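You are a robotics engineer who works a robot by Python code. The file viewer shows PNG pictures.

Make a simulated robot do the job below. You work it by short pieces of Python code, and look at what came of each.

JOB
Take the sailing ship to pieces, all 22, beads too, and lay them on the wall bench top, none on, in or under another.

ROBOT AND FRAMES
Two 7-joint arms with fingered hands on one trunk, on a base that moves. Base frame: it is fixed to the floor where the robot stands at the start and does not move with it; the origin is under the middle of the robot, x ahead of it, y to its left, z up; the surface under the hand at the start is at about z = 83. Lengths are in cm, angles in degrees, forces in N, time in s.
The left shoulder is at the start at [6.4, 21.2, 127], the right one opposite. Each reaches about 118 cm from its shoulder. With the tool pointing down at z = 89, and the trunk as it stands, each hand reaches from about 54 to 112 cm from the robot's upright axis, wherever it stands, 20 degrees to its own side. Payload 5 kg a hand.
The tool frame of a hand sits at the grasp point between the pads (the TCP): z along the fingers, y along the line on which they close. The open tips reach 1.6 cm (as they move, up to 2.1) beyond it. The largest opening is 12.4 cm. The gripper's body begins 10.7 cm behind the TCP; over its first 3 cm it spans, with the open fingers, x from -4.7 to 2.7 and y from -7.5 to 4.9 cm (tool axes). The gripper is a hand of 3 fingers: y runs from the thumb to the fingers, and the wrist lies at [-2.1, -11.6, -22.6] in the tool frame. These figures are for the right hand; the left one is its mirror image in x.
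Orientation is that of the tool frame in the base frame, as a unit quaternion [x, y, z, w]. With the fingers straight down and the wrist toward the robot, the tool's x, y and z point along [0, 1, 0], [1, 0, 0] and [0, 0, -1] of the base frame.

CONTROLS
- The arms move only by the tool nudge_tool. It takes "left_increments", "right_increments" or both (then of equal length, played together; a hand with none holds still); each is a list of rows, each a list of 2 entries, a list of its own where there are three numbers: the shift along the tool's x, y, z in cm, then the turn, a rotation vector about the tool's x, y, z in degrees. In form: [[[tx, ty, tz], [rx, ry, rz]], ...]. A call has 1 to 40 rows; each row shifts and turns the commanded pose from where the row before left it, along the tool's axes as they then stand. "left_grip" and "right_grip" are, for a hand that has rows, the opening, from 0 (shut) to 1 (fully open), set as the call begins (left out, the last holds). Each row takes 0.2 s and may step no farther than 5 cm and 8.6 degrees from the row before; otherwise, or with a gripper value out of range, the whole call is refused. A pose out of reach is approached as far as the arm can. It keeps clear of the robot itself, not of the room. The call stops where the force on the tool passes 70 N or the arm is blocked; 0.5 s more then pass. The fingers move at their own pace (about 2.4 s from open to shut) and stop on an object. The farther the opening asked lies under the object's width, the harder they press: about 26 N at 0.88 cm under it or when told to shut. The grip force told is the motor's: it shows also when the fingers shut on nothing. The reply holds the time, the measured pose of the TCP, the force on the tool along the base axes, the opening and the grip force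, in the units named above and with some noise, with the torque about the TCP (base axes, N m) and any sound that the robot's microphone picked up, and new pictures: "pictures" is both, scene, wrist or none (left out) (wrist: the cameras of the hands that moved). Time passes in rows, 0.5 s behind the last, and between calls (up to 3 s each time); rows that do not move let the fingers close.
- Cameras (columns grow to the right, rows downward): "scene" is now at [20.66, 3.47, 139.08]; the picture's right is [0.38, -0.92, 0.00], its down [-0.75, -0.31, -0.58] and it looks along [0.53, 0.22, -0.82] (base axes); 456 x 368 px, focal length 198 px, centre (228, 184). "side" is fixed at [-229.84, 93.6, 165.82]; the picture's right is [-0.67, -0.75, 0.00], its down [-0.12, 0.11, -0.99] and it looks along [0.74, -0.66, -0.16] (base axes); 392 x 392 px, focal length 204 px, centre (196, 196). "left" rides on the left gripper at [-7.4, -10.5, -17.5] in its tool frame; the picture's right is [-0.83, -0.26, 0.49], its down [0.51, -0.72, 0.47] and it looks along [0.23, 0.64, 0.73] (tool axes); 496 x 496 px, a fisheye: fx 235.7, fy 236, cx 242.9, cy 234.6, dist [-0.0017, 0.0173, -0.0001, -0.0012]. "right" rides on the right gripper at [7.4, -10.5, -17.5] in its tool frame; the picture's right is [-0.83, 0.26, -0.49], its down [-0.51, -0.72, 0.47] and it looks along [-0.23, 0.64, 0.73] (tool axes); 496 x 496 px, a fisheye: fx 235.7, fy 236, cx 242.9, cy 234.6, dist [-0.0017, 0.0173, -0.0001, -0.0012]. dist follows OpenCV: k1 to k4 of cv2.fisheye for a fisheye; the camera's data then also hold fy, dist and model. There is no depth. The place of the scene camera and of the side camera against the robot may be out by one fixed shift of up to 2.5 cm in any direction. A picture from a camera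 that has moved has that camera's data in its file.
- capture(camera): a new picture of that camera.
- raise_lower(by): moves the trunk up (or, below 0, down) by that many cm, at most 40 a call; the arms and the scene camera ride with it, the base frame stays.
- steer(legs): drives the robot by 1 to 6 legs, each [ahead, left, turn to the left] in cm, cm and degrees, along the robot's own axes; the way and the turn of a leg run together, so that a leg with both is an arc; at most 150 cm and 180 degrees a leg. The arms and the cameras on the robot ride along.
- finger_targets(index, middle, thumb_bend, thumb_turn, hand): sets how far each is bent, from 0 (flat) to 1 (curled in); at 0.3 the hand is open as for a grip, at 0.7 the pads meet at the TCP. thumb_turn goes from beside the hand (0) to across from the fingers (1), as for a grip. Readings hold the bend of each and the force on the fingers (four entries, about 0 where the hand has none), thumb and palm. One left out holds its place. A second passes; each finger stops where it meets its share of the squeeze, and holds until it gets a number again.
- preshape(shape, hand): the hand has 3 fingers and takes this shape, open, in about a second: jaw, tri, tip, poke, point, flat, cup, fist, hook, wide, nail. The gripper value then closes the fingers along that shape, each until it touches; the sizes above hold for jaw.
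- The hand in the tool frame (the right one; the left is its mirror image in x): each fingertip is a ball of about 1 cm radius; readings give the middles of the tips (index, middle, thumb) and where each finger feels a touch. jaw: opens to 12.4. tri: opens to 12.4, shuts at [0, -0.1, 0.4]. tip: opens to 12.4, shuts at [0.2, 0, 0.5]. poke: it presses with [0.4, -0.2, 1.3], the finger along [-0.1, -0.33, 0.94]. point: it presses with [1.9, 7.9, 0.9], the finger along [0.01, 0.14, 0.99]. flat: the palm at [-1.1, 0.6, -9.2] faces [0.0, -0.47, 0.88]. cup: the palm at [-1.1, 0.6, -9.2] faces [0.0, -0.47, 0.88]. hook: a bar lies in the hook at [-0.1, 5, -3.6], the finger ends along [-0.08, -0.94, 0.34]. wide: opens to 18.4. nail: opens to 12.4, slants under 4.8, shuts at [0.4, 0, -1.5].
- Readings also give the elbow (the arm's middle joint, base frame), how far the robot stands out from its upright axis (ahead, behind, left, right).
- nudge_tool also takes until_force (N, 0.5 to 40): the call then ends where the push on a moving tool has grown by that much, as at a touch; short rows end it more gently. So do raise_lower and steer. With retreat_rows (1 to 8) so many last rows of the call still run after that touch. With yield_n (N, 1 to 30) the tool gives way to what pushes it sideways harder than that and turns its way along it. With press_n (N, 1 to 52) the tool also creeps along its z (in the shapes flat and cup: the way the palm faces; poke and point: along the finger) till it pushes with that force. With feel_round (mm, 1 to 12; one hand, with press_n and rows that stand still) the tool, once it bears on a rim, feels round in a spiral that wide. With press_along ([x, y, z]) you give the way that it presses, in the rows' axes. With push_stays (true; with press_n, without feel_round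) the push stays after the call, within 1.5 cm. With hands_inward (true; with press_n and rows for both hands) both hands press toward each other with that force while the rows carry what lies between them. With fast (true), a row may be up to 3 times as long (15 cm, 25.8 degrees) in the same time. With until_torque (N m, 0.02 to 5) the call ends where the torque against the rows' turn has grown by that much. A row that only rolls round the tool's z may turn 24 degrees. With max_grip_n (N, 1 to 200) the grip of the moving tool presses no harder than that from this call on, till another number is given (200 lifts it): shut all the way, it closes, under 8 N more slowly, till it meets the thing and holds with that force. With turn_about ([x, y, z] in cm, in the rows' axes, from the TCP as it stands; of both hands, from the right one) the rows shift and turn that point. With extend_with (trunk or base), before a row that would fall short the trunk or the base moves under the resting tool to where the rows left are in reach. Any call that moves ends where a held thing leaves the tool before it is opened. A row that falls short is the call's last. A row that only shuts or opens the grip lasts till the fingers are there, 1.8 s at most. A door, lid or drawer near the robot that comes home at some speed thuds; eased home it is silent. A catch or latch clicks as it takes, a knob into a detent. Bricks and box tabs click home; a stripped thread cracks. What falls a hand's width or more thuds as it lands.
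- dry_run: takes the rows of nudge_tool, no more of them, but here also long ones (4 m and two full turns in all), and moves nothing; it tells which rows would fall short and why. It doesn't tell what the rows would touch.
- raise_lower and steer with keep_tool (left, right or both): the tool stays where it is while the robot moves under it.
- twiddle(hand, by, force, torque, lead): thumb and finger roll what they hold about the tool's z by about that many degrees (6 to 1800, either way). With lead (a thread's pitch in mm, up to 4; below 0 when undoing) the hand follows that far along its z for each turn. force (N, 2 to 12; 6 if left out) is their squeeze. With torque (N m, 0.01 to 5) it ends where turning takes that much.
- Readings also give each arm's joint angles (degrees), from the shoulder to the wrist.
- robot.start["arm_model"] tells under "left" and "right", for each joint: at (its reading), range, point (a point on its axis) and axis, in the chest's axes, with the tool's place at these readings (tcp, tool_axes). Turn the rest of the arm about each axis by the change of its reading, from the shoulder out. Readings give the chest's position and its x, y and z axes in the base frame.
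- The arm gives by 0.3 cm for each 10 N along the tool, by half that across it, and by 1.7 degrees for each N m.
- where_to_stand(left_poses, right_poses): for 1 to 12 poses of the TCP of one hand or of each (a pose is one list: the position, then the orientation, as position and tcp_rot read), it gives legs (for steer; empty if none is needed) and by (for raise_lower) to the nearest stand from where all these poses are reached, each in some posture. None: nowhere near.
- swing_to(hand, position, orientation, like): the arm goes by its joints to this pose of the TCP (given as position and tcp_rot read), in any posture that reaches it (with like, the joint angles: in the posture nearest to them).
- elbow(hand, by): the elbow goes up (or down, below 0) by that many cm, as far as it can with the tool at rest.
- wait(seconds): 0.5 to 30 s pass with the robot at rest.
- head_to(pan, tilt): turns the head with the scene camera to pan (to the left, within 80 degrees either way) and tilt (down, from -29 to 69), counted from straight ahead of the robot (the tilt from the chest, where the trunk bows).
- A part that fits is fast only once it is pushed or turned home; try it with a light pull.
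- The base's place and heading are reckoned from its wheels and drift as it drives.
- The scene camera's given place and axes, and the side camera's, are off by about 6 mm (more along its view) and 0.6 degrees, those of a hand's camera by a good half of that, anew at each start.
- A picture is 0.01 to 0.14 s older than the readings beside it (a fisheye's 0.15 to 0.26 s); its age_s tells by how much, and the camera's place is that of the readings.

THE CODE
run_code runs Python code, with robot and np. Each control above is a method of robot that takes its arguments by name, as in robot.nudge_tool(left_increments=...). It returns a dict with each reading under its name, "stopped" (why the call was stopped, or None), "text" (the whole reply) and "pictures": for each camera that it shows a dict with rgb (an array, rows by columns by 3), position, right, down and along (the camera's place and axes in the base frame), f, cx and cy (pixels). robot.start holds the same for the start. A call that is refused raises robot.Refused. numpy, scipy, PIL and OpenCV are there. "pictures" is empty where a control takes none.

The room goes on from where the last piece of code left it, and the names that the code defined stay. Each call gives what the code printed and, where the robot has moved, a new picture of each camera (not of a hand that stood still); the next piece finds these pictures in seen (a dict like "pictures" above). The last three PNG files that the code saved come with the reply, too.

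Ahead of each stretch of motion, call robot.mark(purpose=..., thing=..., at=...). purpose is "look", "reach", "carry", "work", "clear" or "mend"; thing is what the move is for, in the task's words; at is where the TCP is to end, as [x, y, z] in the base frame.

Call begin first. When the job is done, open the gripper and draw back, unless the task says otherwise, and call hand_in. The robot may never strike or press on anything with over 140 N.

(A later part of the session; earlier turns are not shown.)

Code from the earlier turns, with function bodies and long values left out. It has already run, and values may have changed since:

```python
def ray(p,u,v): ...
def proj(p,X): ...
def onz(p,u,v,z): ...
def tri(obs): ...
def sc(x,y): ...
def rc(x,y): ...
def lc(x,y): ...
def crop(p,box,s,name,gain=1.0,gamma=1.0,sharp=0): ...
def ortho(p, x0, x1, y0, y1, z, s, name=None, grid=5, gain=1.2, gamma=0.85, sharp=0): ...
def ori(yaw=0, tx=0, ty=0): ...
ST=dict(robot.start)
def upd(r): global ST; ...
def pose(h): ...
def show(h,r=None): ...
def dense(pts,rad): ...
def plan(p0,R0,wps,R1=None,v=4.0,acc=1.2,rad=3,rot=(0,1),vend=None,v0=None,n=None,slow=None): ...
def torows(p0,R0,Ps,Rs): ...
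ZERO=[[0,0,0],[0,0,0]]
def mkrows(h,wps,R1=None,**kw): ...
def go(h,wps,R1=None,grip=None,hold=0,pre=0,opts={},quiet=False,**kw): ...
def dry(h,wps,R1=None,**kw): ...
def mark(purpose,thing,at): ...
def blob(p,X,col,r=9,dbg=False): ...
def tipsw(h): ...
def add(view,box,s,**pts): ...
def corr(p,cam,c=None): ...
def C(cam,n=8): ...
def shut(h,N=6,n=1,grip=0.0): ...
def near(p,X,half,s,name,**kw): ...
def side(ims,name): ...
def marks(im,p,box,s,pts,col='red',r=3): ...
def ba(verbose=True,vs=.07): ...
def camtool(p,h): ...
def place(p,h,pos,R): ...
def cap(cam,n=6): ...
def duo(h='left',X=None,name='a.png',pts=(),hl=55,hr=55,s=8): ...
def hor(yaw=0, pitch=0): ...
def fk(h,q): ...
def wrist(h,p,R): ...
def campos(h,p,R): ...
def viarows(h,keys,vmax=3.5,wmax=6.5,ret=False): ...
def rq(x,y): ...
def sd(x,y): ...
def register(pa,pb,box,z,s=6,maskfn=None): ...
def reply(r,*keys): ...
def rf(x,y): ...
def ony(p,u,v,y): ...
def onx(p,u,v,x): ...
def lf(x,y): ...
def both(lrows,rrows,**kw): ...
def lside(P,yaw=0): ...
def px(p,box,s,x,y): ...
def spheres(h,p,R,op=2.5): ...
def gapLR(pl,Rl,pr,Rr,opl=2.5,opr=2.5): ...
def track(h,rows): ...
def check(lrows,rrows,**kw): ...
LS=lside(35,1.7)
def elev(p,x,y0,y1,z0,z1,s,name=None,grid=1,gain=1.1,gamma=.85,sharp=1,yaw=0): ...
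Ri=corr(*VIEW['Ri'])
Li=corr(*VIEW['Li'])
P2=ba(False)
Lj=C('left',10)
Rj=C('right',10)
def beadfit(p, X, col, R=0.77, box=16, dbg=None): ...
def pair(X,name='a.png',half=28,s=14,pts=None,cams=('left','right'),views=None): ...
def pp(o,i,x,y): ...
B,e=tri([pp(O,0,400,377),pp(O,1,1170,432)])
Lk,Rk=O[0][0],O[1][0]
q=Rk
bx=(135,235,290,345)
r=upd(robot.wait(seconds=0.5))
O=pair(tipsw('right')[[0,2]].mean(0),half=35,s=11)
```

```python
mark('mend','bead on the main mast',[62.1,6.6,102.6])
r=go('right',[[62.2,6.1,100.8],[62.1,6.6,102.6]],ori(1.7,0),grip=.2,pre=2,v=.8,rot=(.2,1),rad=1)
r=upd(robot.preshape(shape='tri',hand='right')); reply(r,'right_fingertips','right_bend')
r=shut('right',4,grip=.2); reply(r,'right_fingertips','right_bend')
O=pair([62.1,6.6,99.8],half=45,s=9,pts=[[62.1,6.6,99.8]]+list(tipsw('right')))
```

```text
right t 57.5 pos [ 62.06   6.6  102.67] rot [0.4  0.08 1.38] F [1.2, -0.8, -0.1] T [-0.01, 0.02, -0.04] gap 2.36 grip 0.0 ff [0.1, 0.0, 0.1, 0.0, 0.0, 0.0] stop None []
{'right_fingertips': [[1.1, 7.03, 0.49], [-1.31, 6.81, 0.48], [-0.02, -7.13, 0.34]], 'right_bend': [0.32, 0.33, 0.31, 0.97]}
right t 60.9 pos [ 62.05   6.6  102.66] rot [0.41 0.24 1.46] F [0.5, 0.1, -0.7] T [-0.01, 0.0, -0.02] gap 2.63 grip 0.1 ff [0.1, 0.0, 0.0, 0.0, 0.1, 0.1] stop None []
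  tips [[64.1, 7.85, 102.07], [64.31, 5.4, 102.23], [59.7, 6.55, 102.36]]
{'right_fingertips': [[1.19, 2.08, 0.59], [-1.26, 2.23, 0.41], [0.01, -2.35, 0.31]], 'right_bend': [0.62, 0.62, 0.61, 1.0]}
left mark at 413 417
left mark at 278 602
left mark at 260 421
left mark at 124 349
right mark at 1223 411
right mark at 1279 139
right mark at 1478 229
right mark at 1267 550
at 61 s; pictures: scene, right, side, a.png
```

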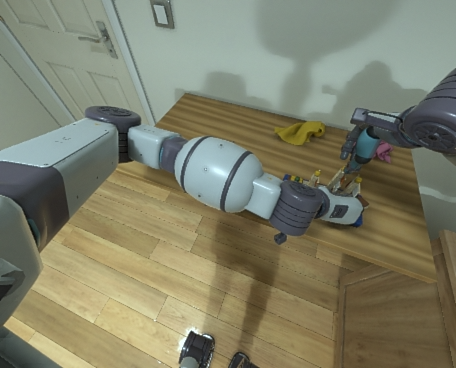

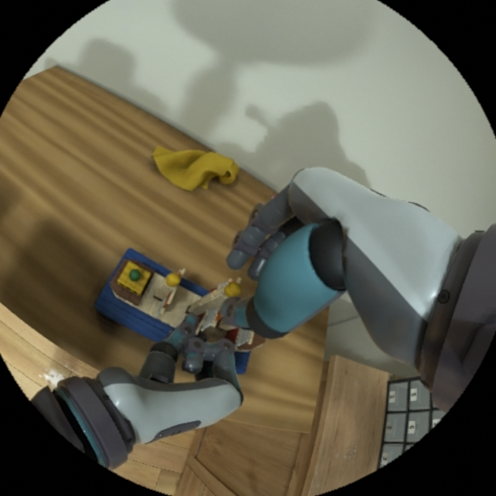

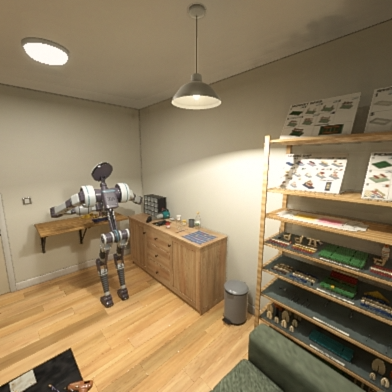

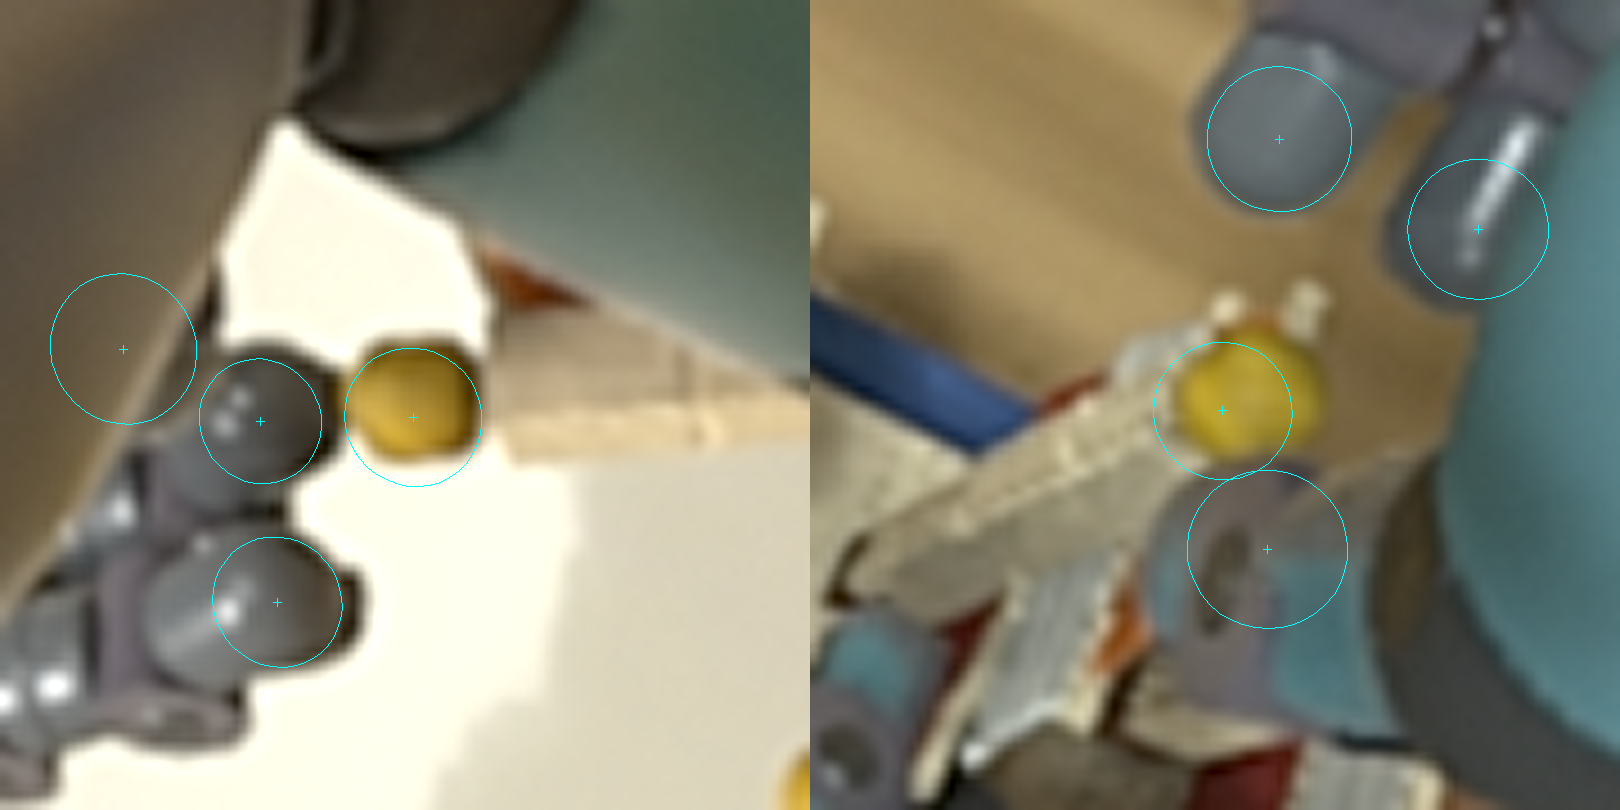

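```python
B,e=tri([pp(O,0,414,402),pp(O,1,1252,393)]);print(B,e)
RB=ori(1.7,0,-5); TRI=np.array([0,.1,.52])
T=B-RB@TRI
mark('reach','bead on the main mast',T)
r=go('right',[T+[0,0,1.2],T],RB,v=.9,acc=.4,rad=1,hold=1,rot=(0,.6)); print('want',T,'tips',tipsw('right'))
r=shut('right',5,n=3); reply(r,'right_touch','right_fingertips','right_mean force','left_mean force')
O=pair(B,half=40,s=10)
```

```text
[62.44  6.32 99.84] [0.05 0.05]
right t 62.3 pos [ 62.35   6.41 100.42] rot [-0.16 -5.19  1.86] F [-0.3, 0.2, 2.3] T [0.0, 0.01, 0.01] gap 2.5 grip 0.1 ff [0.0, 0.0, 0.1, 0.0, 2.0, 0.0] stop None []
want [ 62.29   6.31 100.35] tips [[ 64.48   7.7  100.13]
 [ 64.74   5.32 100.22]
 [ 60.04   6.34  99.9 ]]
right t 64.3 pos [ 62.59   6.57 100.33] rot [-0.24 -5.11  1.95] F [-0.6, -0.1, 0.2] T [-0.04, 0.04, -0.01] gap 0.03 grip 4.8 ff [1.3, 1.8, 0.1, 0.0, 2.4, 0.0] stop None []
  tips [[63.14, 7.8, 99.87], [63.3, 5.36, 99.93], [61.23, 6.56, 99.84]]
{'right_touch': [[0.64, 0.34, 0.46], [-0.77, 0.4, 0.48], [-0.03, -0.71, 0.39]], 'right_fingertips': [[1.21, 0.55, 0.5], [-1.23, 0.63, 0.46], [0.04, -1.4, 0.37]], 'right_mean force': [-0.33, 0.13, 0.73], 'left_mean force': [-0.36, 0.25, 0.6]}
left mark at 412 411
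right mark at 1209 411
at 64 s; pictures: scene, right, side, a.png
```

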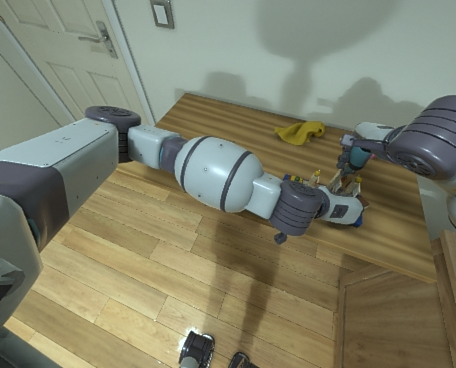

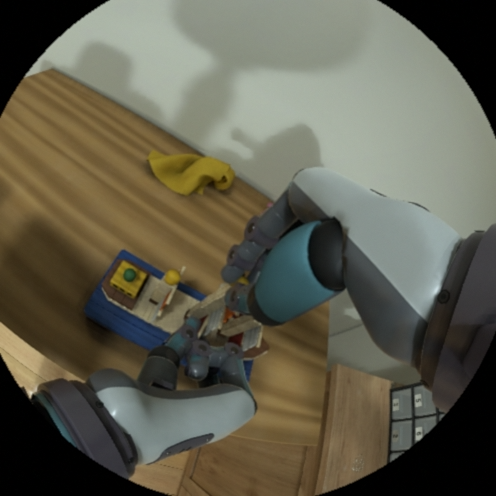

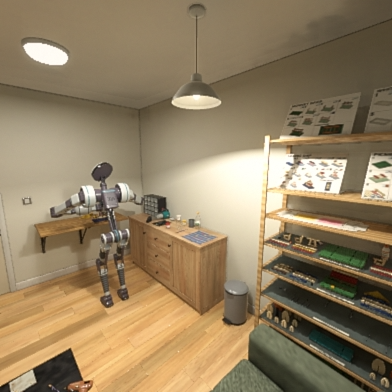

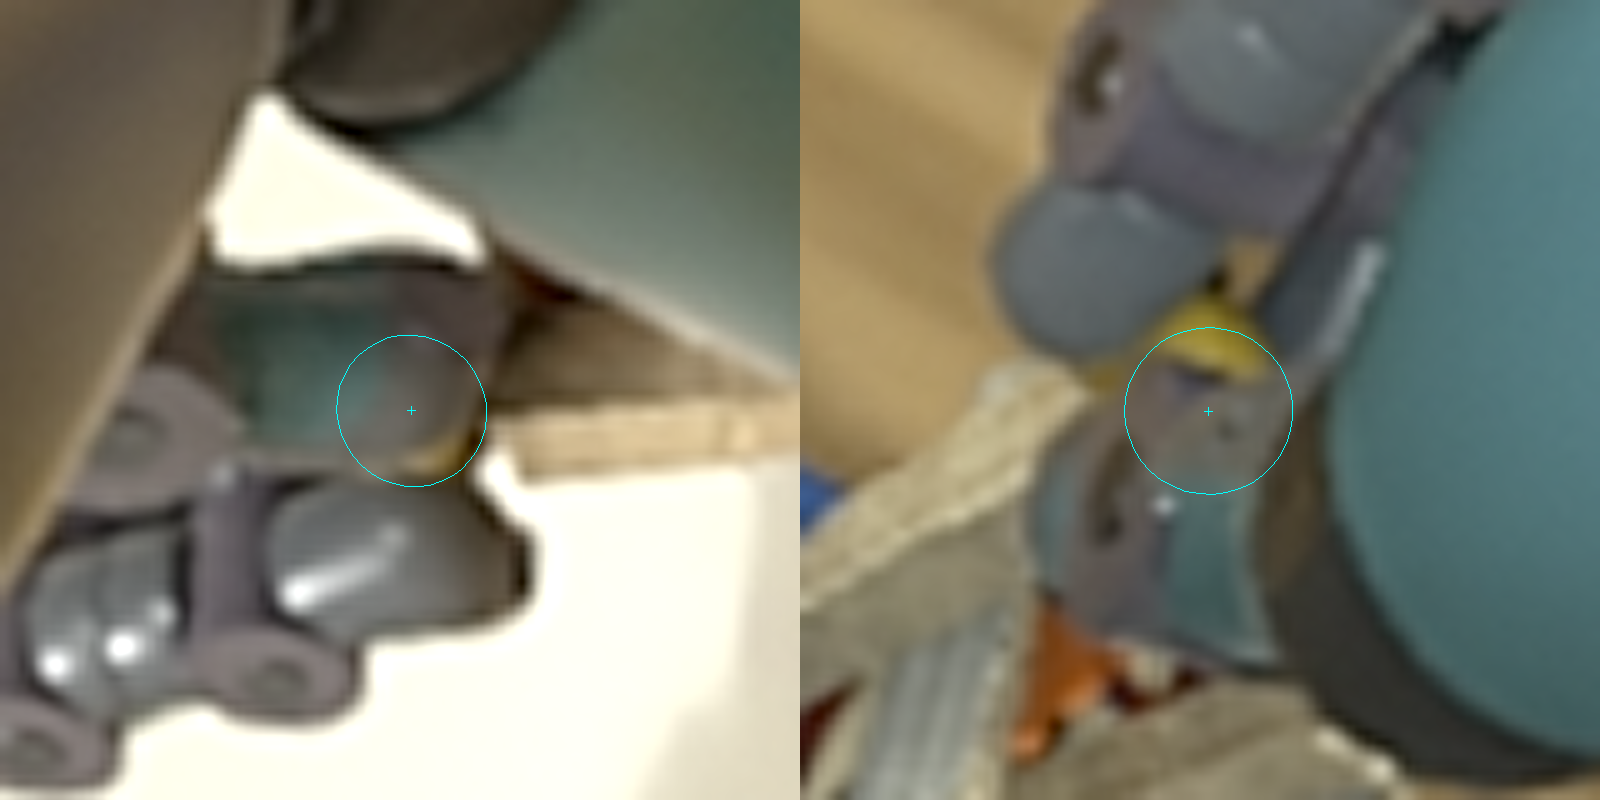

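```python
mark('work','bead on the main mast',pose('right')[0]+[0,0,1])
r=go('right',[pose('right')[0]+[0,0,1.0]],v=.3,acc=.3,pre=1,hold=2,opts=dict(until_force=8)); show('left',r); reply(r,'right_touch','right_fingertips','right_mean force','left_mean force')
O=pair(B+[.2,.2,.8],half=40,s=10)
```

```text
right t 66.2 pos [ 62.31   6.44 101.5 ] rot [-0.24 -5.11  1.86] F [0.3, -0.5, -0.6] T [-0.03, 0.03, -0.03] gap 0.03 grip 4.0 ff [0.3, 0.3, 0.0, 0.1, 0.3, 0.0] stop None []
left t 66.2 pos [59.34  6.24 91.27] rot [ 42.95 -42.03 -80.36] F [-0.9, -0.1, 3.4] T [-0.11, -0.12, 0.01] gap 0.01 grip 14.7 ff [14.6, 0.0, 0.1, 0.0, 14.5, 0.1] stop None []
{'right_touch': [[0.68, -0.07, 0.88], [-0.56, 0.11, 1.22], [0.11, -0.45, 0.74]], 'right_fingertips': [[1.31, 0.18, 0.57], [-1.22, 0.42, 0.38], [0.13, -0.98, 0.35]], 'right_mean force': [0.15, -0.59, 0.54], 'left_mean force': [0.03, 0.8, 0.77]}
left mark at 412 414
right mark at 1212 408
at 67 s; pictures: scene, right, side, a.png
```

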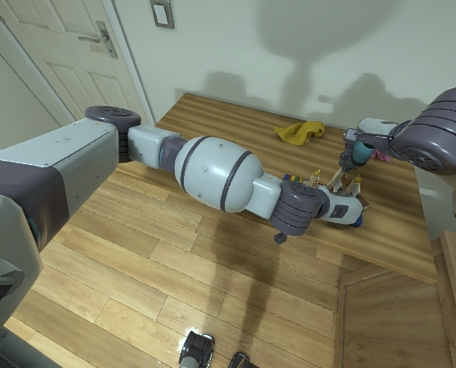

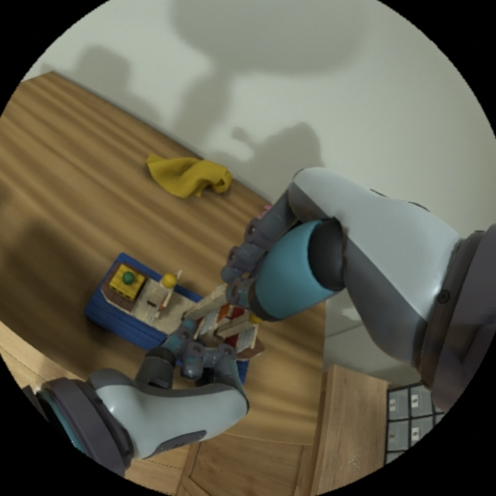

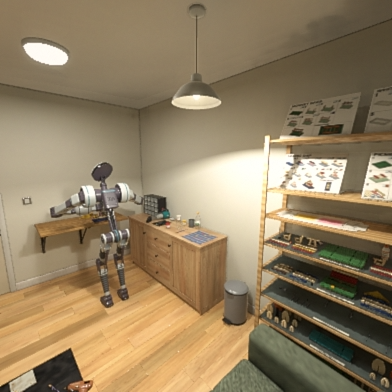

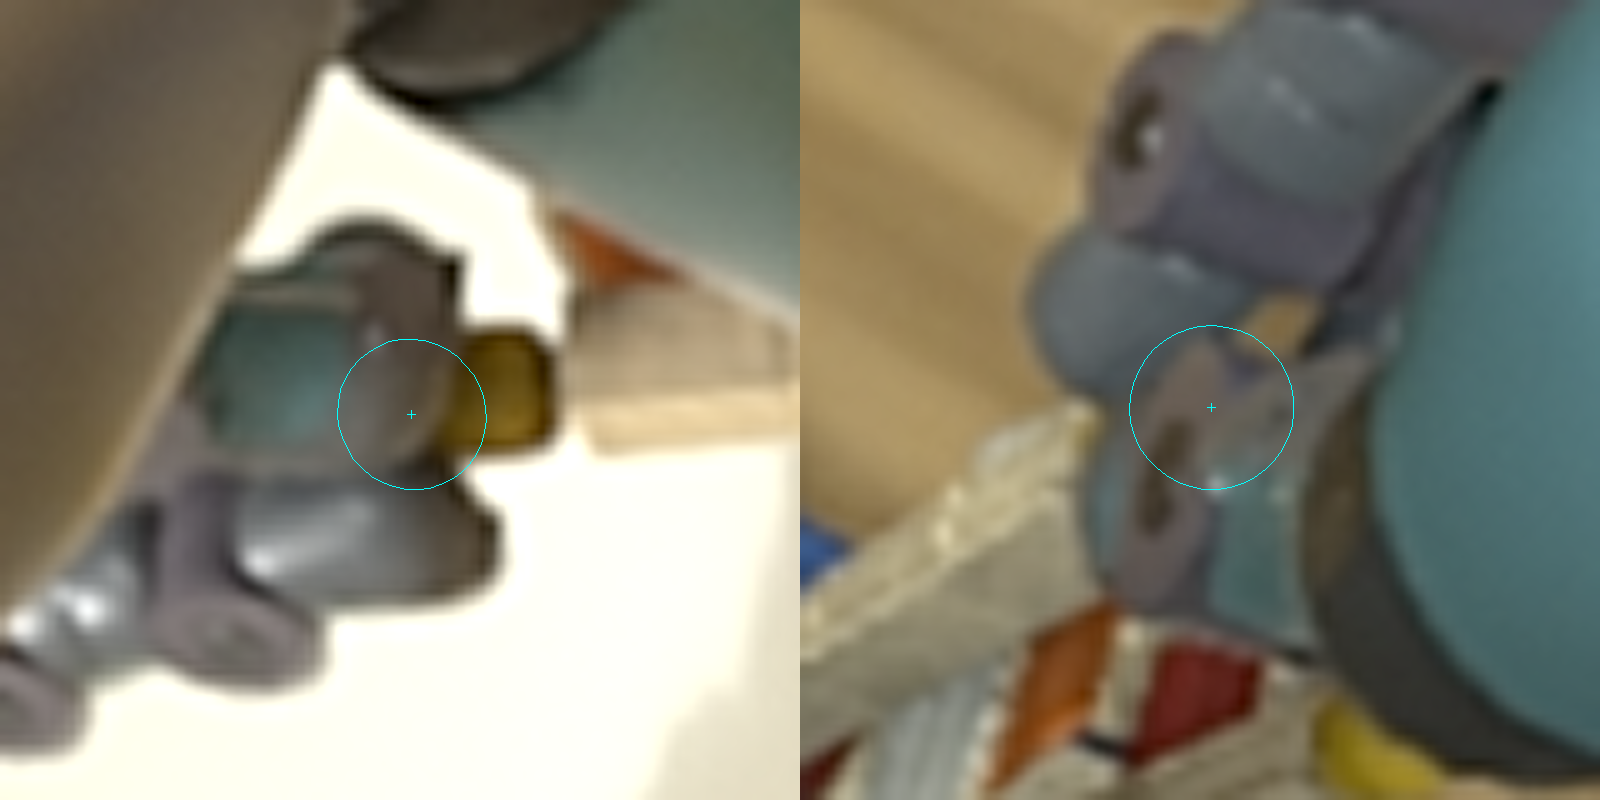

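```python
mark('mend','bead on the main mast',[62.3,6.35,100.35])
r=go('right',[[62.3,6.38,100.33]],RB,grip=.16,v=.5,acc=.4,pre=2,hold=0)
r=shut('right',16,n=5); reply(r,'right_touch','right_fingertips','right_mean force','left_mean force')
O=pair(B,half=40,s=10)
```

```text
right t 69.5 pos [ 62.13   6.31 100.17] rot [ 0.16 -4.87  1.95] F [-0.6, 0.2, -0.6] T [0.0, -0.02, 0.0] gap 1.99 grip 0.0 ff [0.1, 0.1, 0.1, 0.0, 0.1, 0.1] stop None []
right t 71.8 pos [ 62.16   6.37 100.22] rot [ 0.16 -5.02  1.86] F [-2.2, 2.0, 1.8] T [0.01, 0.01, -0.01] gap 0.01 grip 12.7 ff [0.5, 0.0, 0.0, 0.1, 3.4, 0.1] stop None []
  tips [[62.97, 7.76, 99.85], [62.19, 5.05, 99.97], [61.94, 6.57, 100.12]]
{'right_touch': [[0.73, 0.9, 0.39], None, [-0.09, 0.25, 0.34]], 'right_fingertips': [[1.36, 0.82, 0.45], [-1.32, -0.04, 0.25], [0.21, -0.22, 0.08]], 'right_mean force': [-0.9, 0.32, 0.71], 'left_mean force': [-0.59, 0.01, 0.78]}
left mark at 406 405
right mark at 1209 409
at 76 s; pictures: scene, right, side, a.png
```

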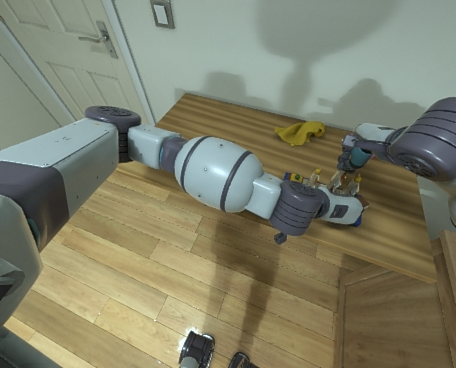

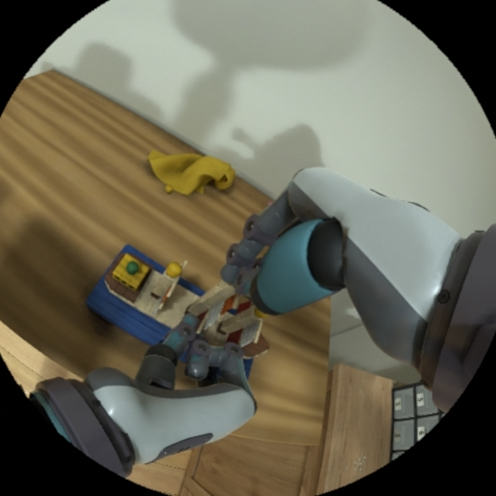

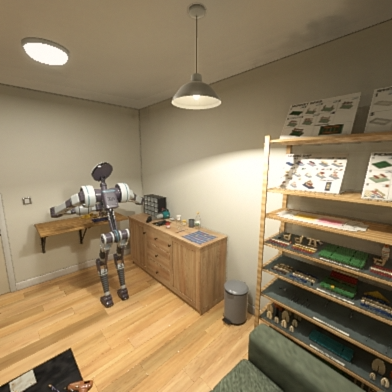

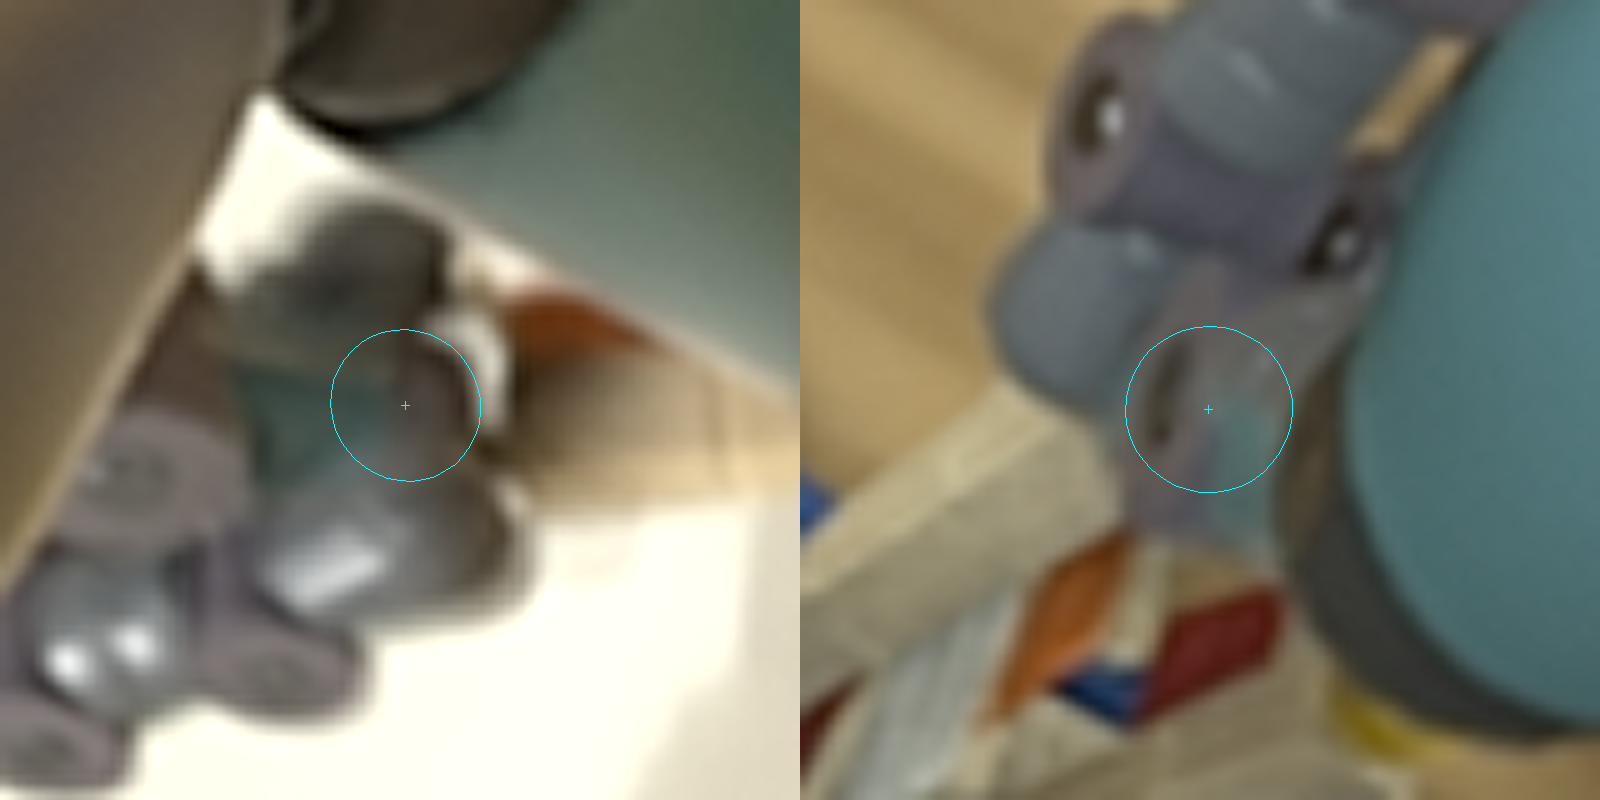

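```python
print(ST['text'])
Rm=C('right',8);Lm=C('left',8);Sm=C('scene',8)
side([crop(Rm,(130,135,250,215),8,None,1.2,.8,1),crop(Sm,(262,108,342,160),11,None,1.3,.8,.5)],'a.png')
crop(Lm,(110,190,390,450),4.5,'b.png',1.2,.8,1)
crop(Rm,(80,215,300,390),5.5,'c.png',1.3,.8,1)
```

```text
time_s: 71.8
left_position: [59.39, 6.27, 91.23]
left_tcp_rot: [0.888, 0.018, 0.46, -0.005]
left_ft_force: [0.4, 1.0, 1.5]
left_mean force: [-0.59, 0.01, 0.78]
left_wrist_torque: [0.01, -0.02, 0.03]
left_finger_gap: 0.01
left_grasp_force: 14.6
left_shape: tip
left_bend: [0.7, 1.0, 0.7, 1.0]
left_finger forces: [5.2, 0.1, 0.0, 0.0, 6.1, 0.0]
left_fingertips: [[-0.5, 0.07, 0.33], [1.28, -0.29, -7.0], [0.41, -0.74, 0.38]]
left_touch: [[-0.5, -0.33, 0.31], -, [0.4, -0.3, 0.2]]
left_joint angles: [86.6, 31.5, -93.1, 128.0, 2.5, -60.7, 5.6]
left_elbow: [44.15, 61.49, 106.81]
right_position: [62.16, 6.37, 100.22]
right_tcp_rot: [0.695, 0.718, 0.032, 0.03]
right_ft_force: [-2.2, 2.0, 1.8]
right_mean force: [-0.9, 0.32, 0.71]
right_wrist_torque: [0.01, 0.01, -0.01]
right_finger_gap: 0.01
right_grasp_force: 12.7
right_shape: tri
right_bend: [0.71, 0.73, 0.73, 1.0]
right_finger forces: [0.5, 0.0, 0.0, 0.1, 3.4, 0.1]
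right_fingertips: [[1.36, 0.82, 0.45], [-1.32, -0.04, 0.25], [0.21, -0.22, 0.08]]
right_touch: [[0.73, 0.9, 0.39], -, [-0.09, 0.25, 0.34]]
right_joint angles: [78.3, 48.1, -57.2, 133.1, -144.6, 93.3, -114.3]
right_elbow: [34.87, -36.28, 108.47]
right joints allow a turn about the tool's z of: [290.0, -50.0]
trunk travel left (down, up): [-46.2, 10.2]
robot x, y, heading: [-0.13, 18.64, -0.0]
stands out: [67.6, 26.0, 50.5, 63.8]
chest position: [4.58, 18.62, 127.76]
chest axes: [[0.9109, -0.0019, -0.4127], [0.002, 1.0, -0.0001], [0.4127, -0.0007, 0.9109]]
head pan, tilt: [22.6, 54.6]
at 80 s; pictures: a.png, b.png, c.png
```

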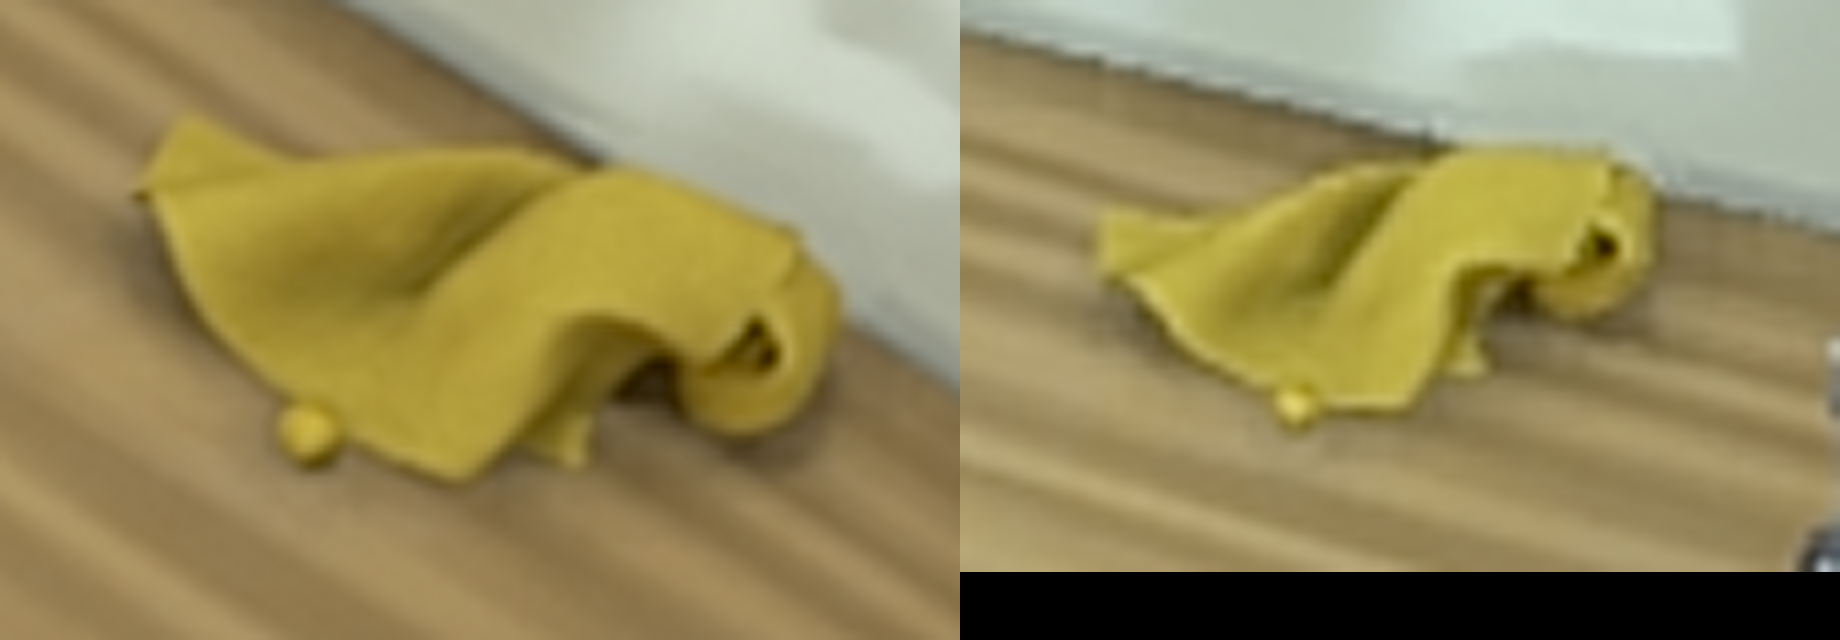

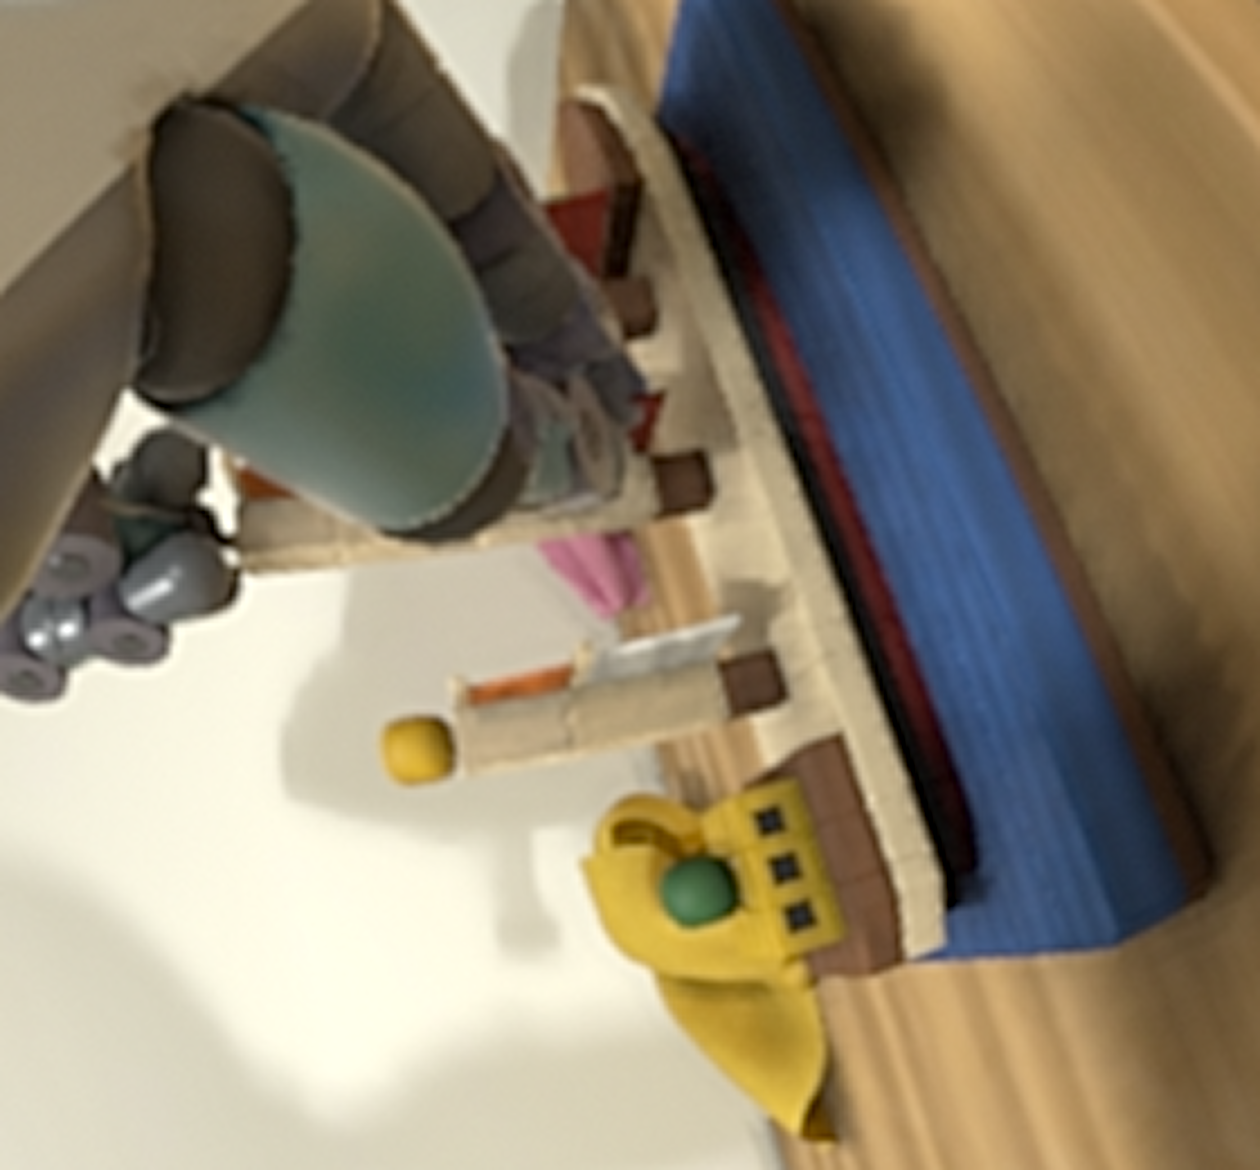

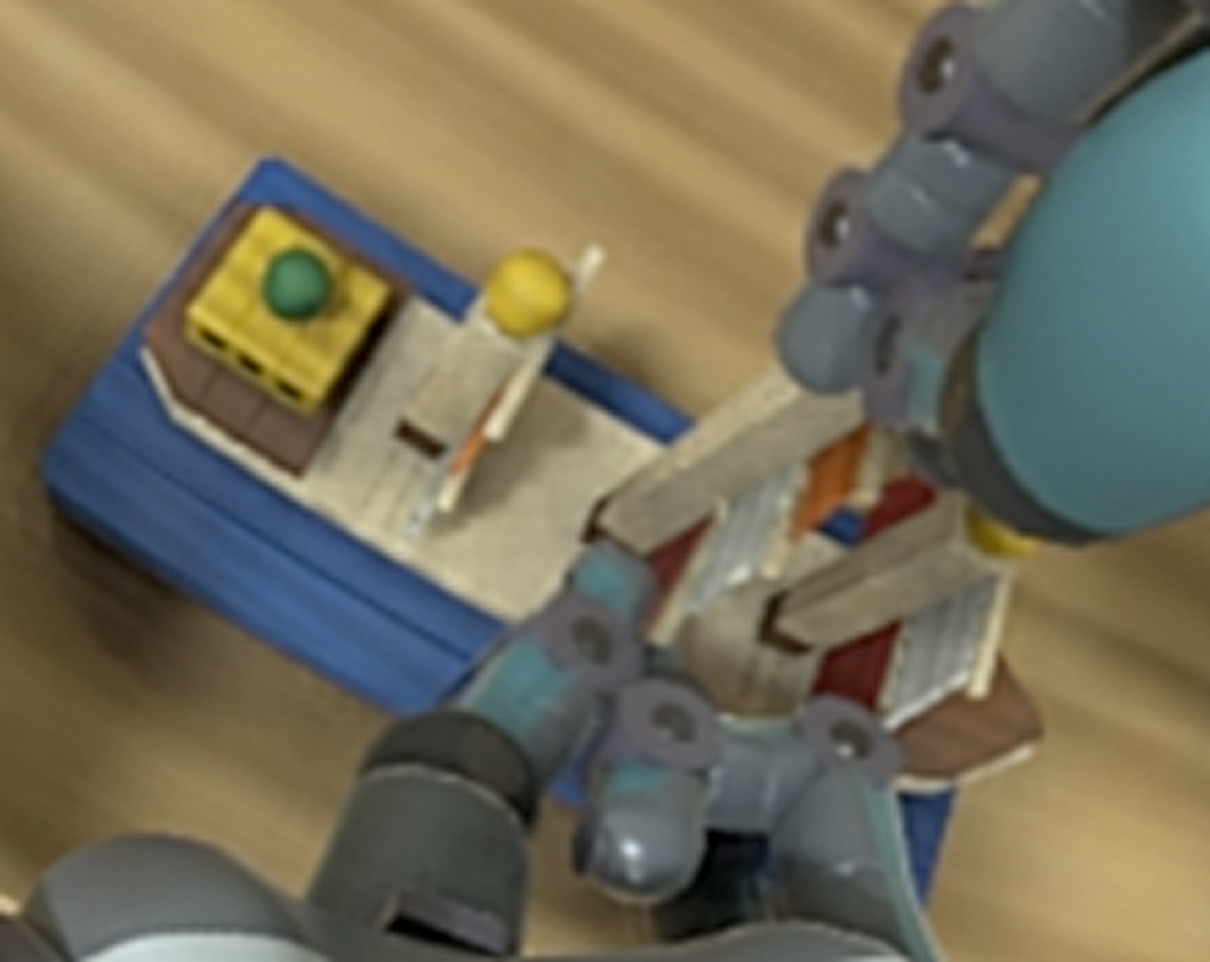

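```python
mark('clear','main mast',[62.2,5.5,103.5])
r=both([ZERO]*4,[ZERO]*2+mkrows('right',[[62.2,6.3,101.5],[62.2,5.5,103.5]],ori(1.7,0),v=1,rot=(.3,1))+[ZERO],right_grip=.2,left_grip=.14)
O=pair([62.2,6.7,99.3],half=40,s=11,pts=[[62.2,6.7,99.8]])
Rm=C('right',8);Sm=C('scene',8)
print(tri([px(Rm,(0,0),1,*[v+.5 for v in blob(Rm,np.array([85.3,21.5,83.7]),'y',r=6)[:2]]),px(Sm,(262,108),11,1296-960,407)]))
ortho(Rm,76,104,8,34,83.7,30,'b.png',grid=2,sharp=1)
```

```text
left t 82.3 pos [59.36  6.21 91.13] rot [ 42.98 -42.05 -80.59] F [-0.6, 0.3, 0.3] T [-0.01, -0.01, 0.01] gap 1.54 grip 0.0 ff [0.1, 0.0, 0.1, 0.1, 0.1, 0.1] stop None []
right t 82.3 pos [ 62.47   5.44 103.49] rot [ 0.24 -0.08  1.46] F [0.3, -0.4, 0.2] T [-0.03, -0.02, -0.01] gap 2.45 grip 0.1 ff [0.0, 0.0, 0.0, 0.0, 0.0, 0.1] stop None []
left mark at 394 463
right mark at 1349 438
(array([84.12, 20.89, 84.51]), array([0.79, 0.79]))
at 82 s; pictures: scene, right, left, side, a.png, b.png
```

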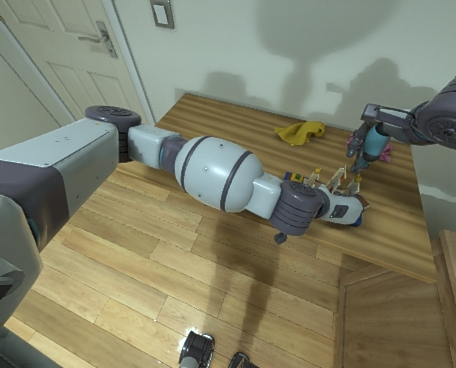

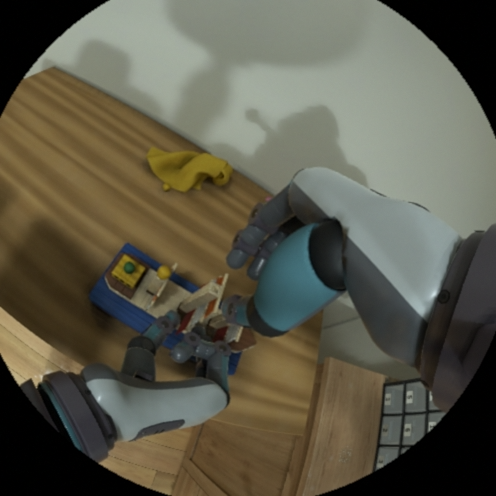

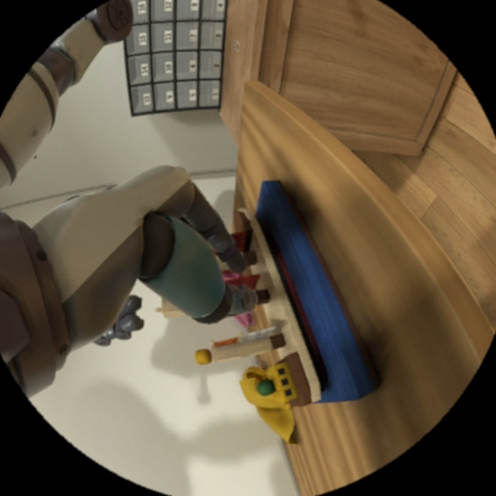

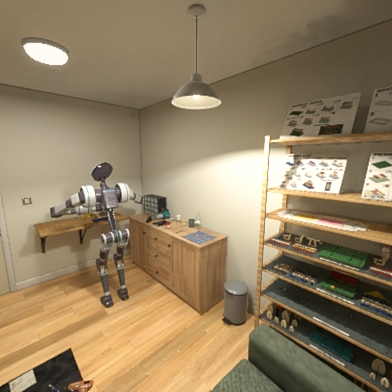

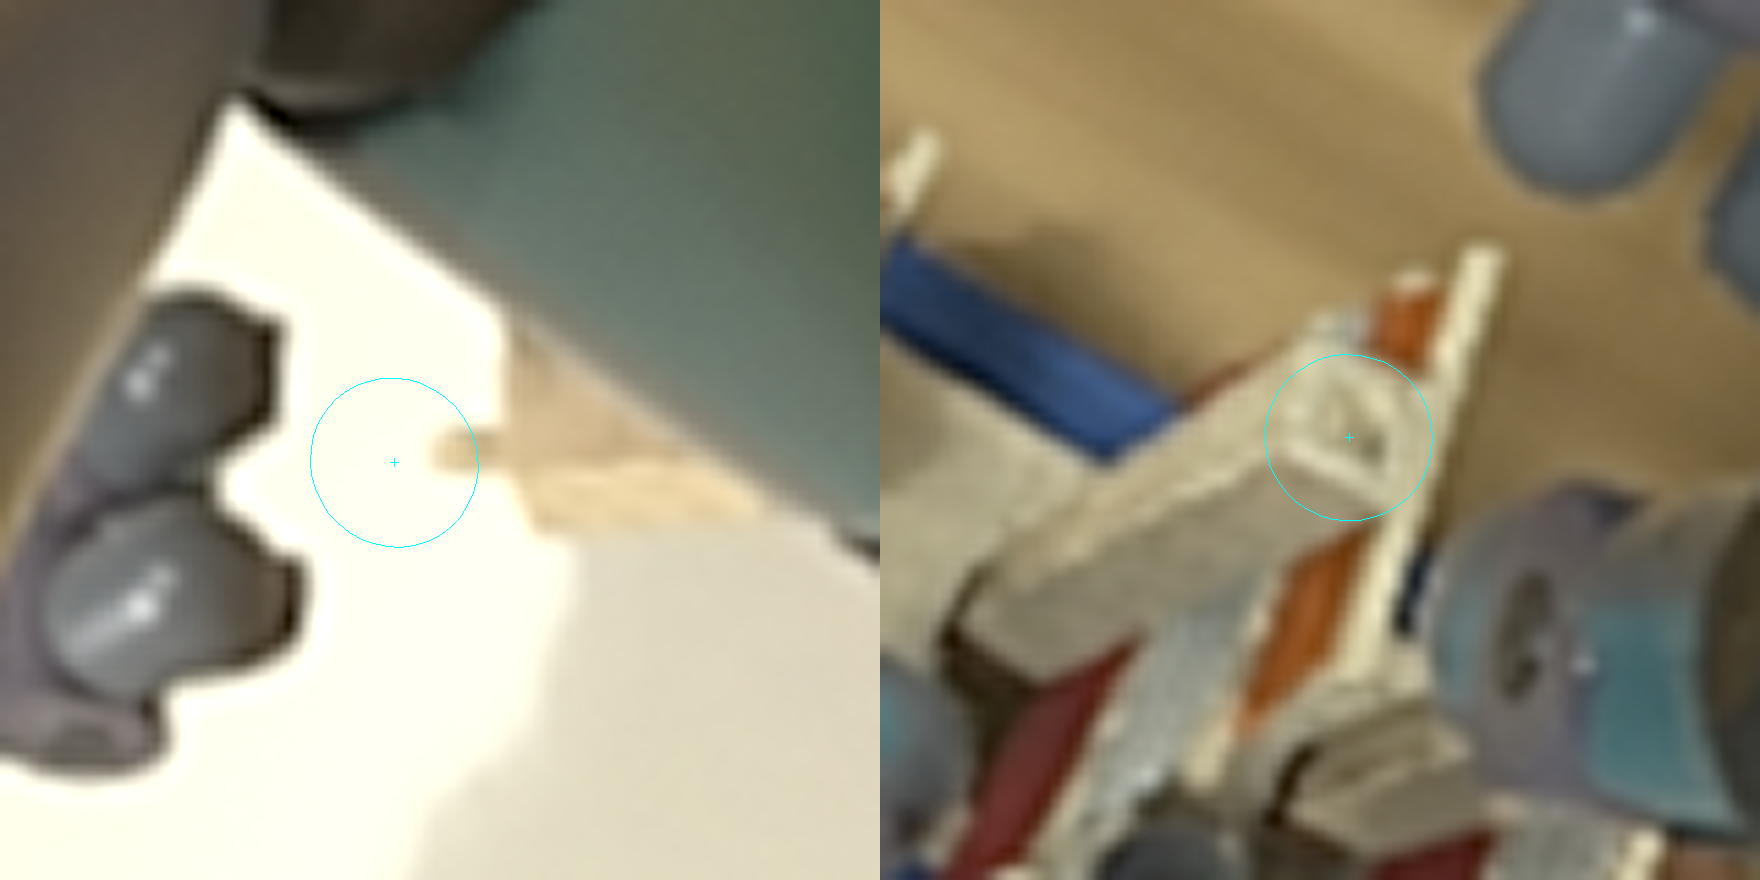

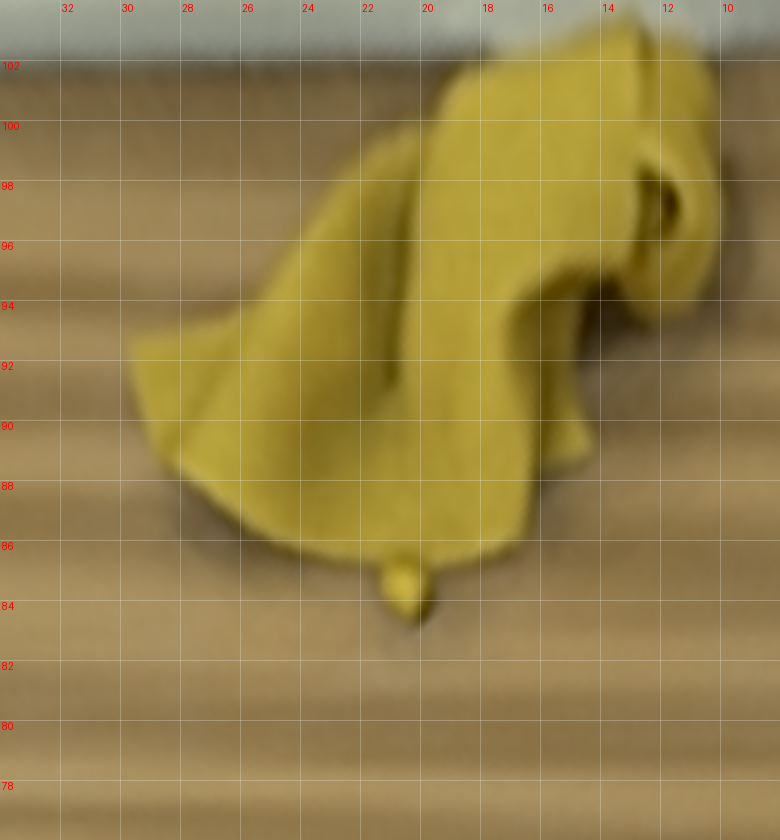

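```python
mark('reach','bead on the fore mast',[62.5,2.1,97.8])
upd(robot.preshape(shape='tip',hand='right'))
pl=pose('left')[0]; Wb=np.array([59.5,1.05,91.5])-4.5*LS[:,2]
RV=ori(1.7,0,-3)
r=both(mkrows('left',[pl-4.8*LS[:,2],Wb],LS,v=1.5,acc=.6,rad=1.5)+[ZERO]*2,mkrows('right',[[62.5,2.0,101]],RV,v=.6),right_grip=.22)
Ln=C('left',10);Rn=C('right',10)
O=pair([62.5,2.05,97.3],half=30,s=13,views=(Ln,Rn))
O2=pair([59.5,1.1,91],name='b.png',half=45,s=9,views=(Ln,Rn),pts=[[59.5,1.1,91],[58.06,1.07,89.5]])
```

```text
left t 85.8 pos [55.7   1.16 93.99] rot [ 43.46 -41.98 -80.64] F [0.9, 0.1, -0.5] T [-0.01, 0.02, 0.01] gap 1.54 grip 0.1 ff [0.0, 0.1, 0.0, 0.0, 0.0, 0.0] stop None []
right t 85.8 pos [ 62.4    2.01 100.87] rot [ 0.   -2.92  1.78] F [0.5, -0.3, 0.5] T [-0.03, 0.03, 0.01] gap 2.53 grip 0.1 ff [0.0, 0.0, 0.1, 0.0, 0.0, 0.1] stop None []
left mark at 405 397
right mark at 1181 409
left mark at 410 416
left mark at 548 331
right mark at 1225 415
right mark at 1151 522
at 86 s; pictures: scene, right, left, side, a.png, b.png
```

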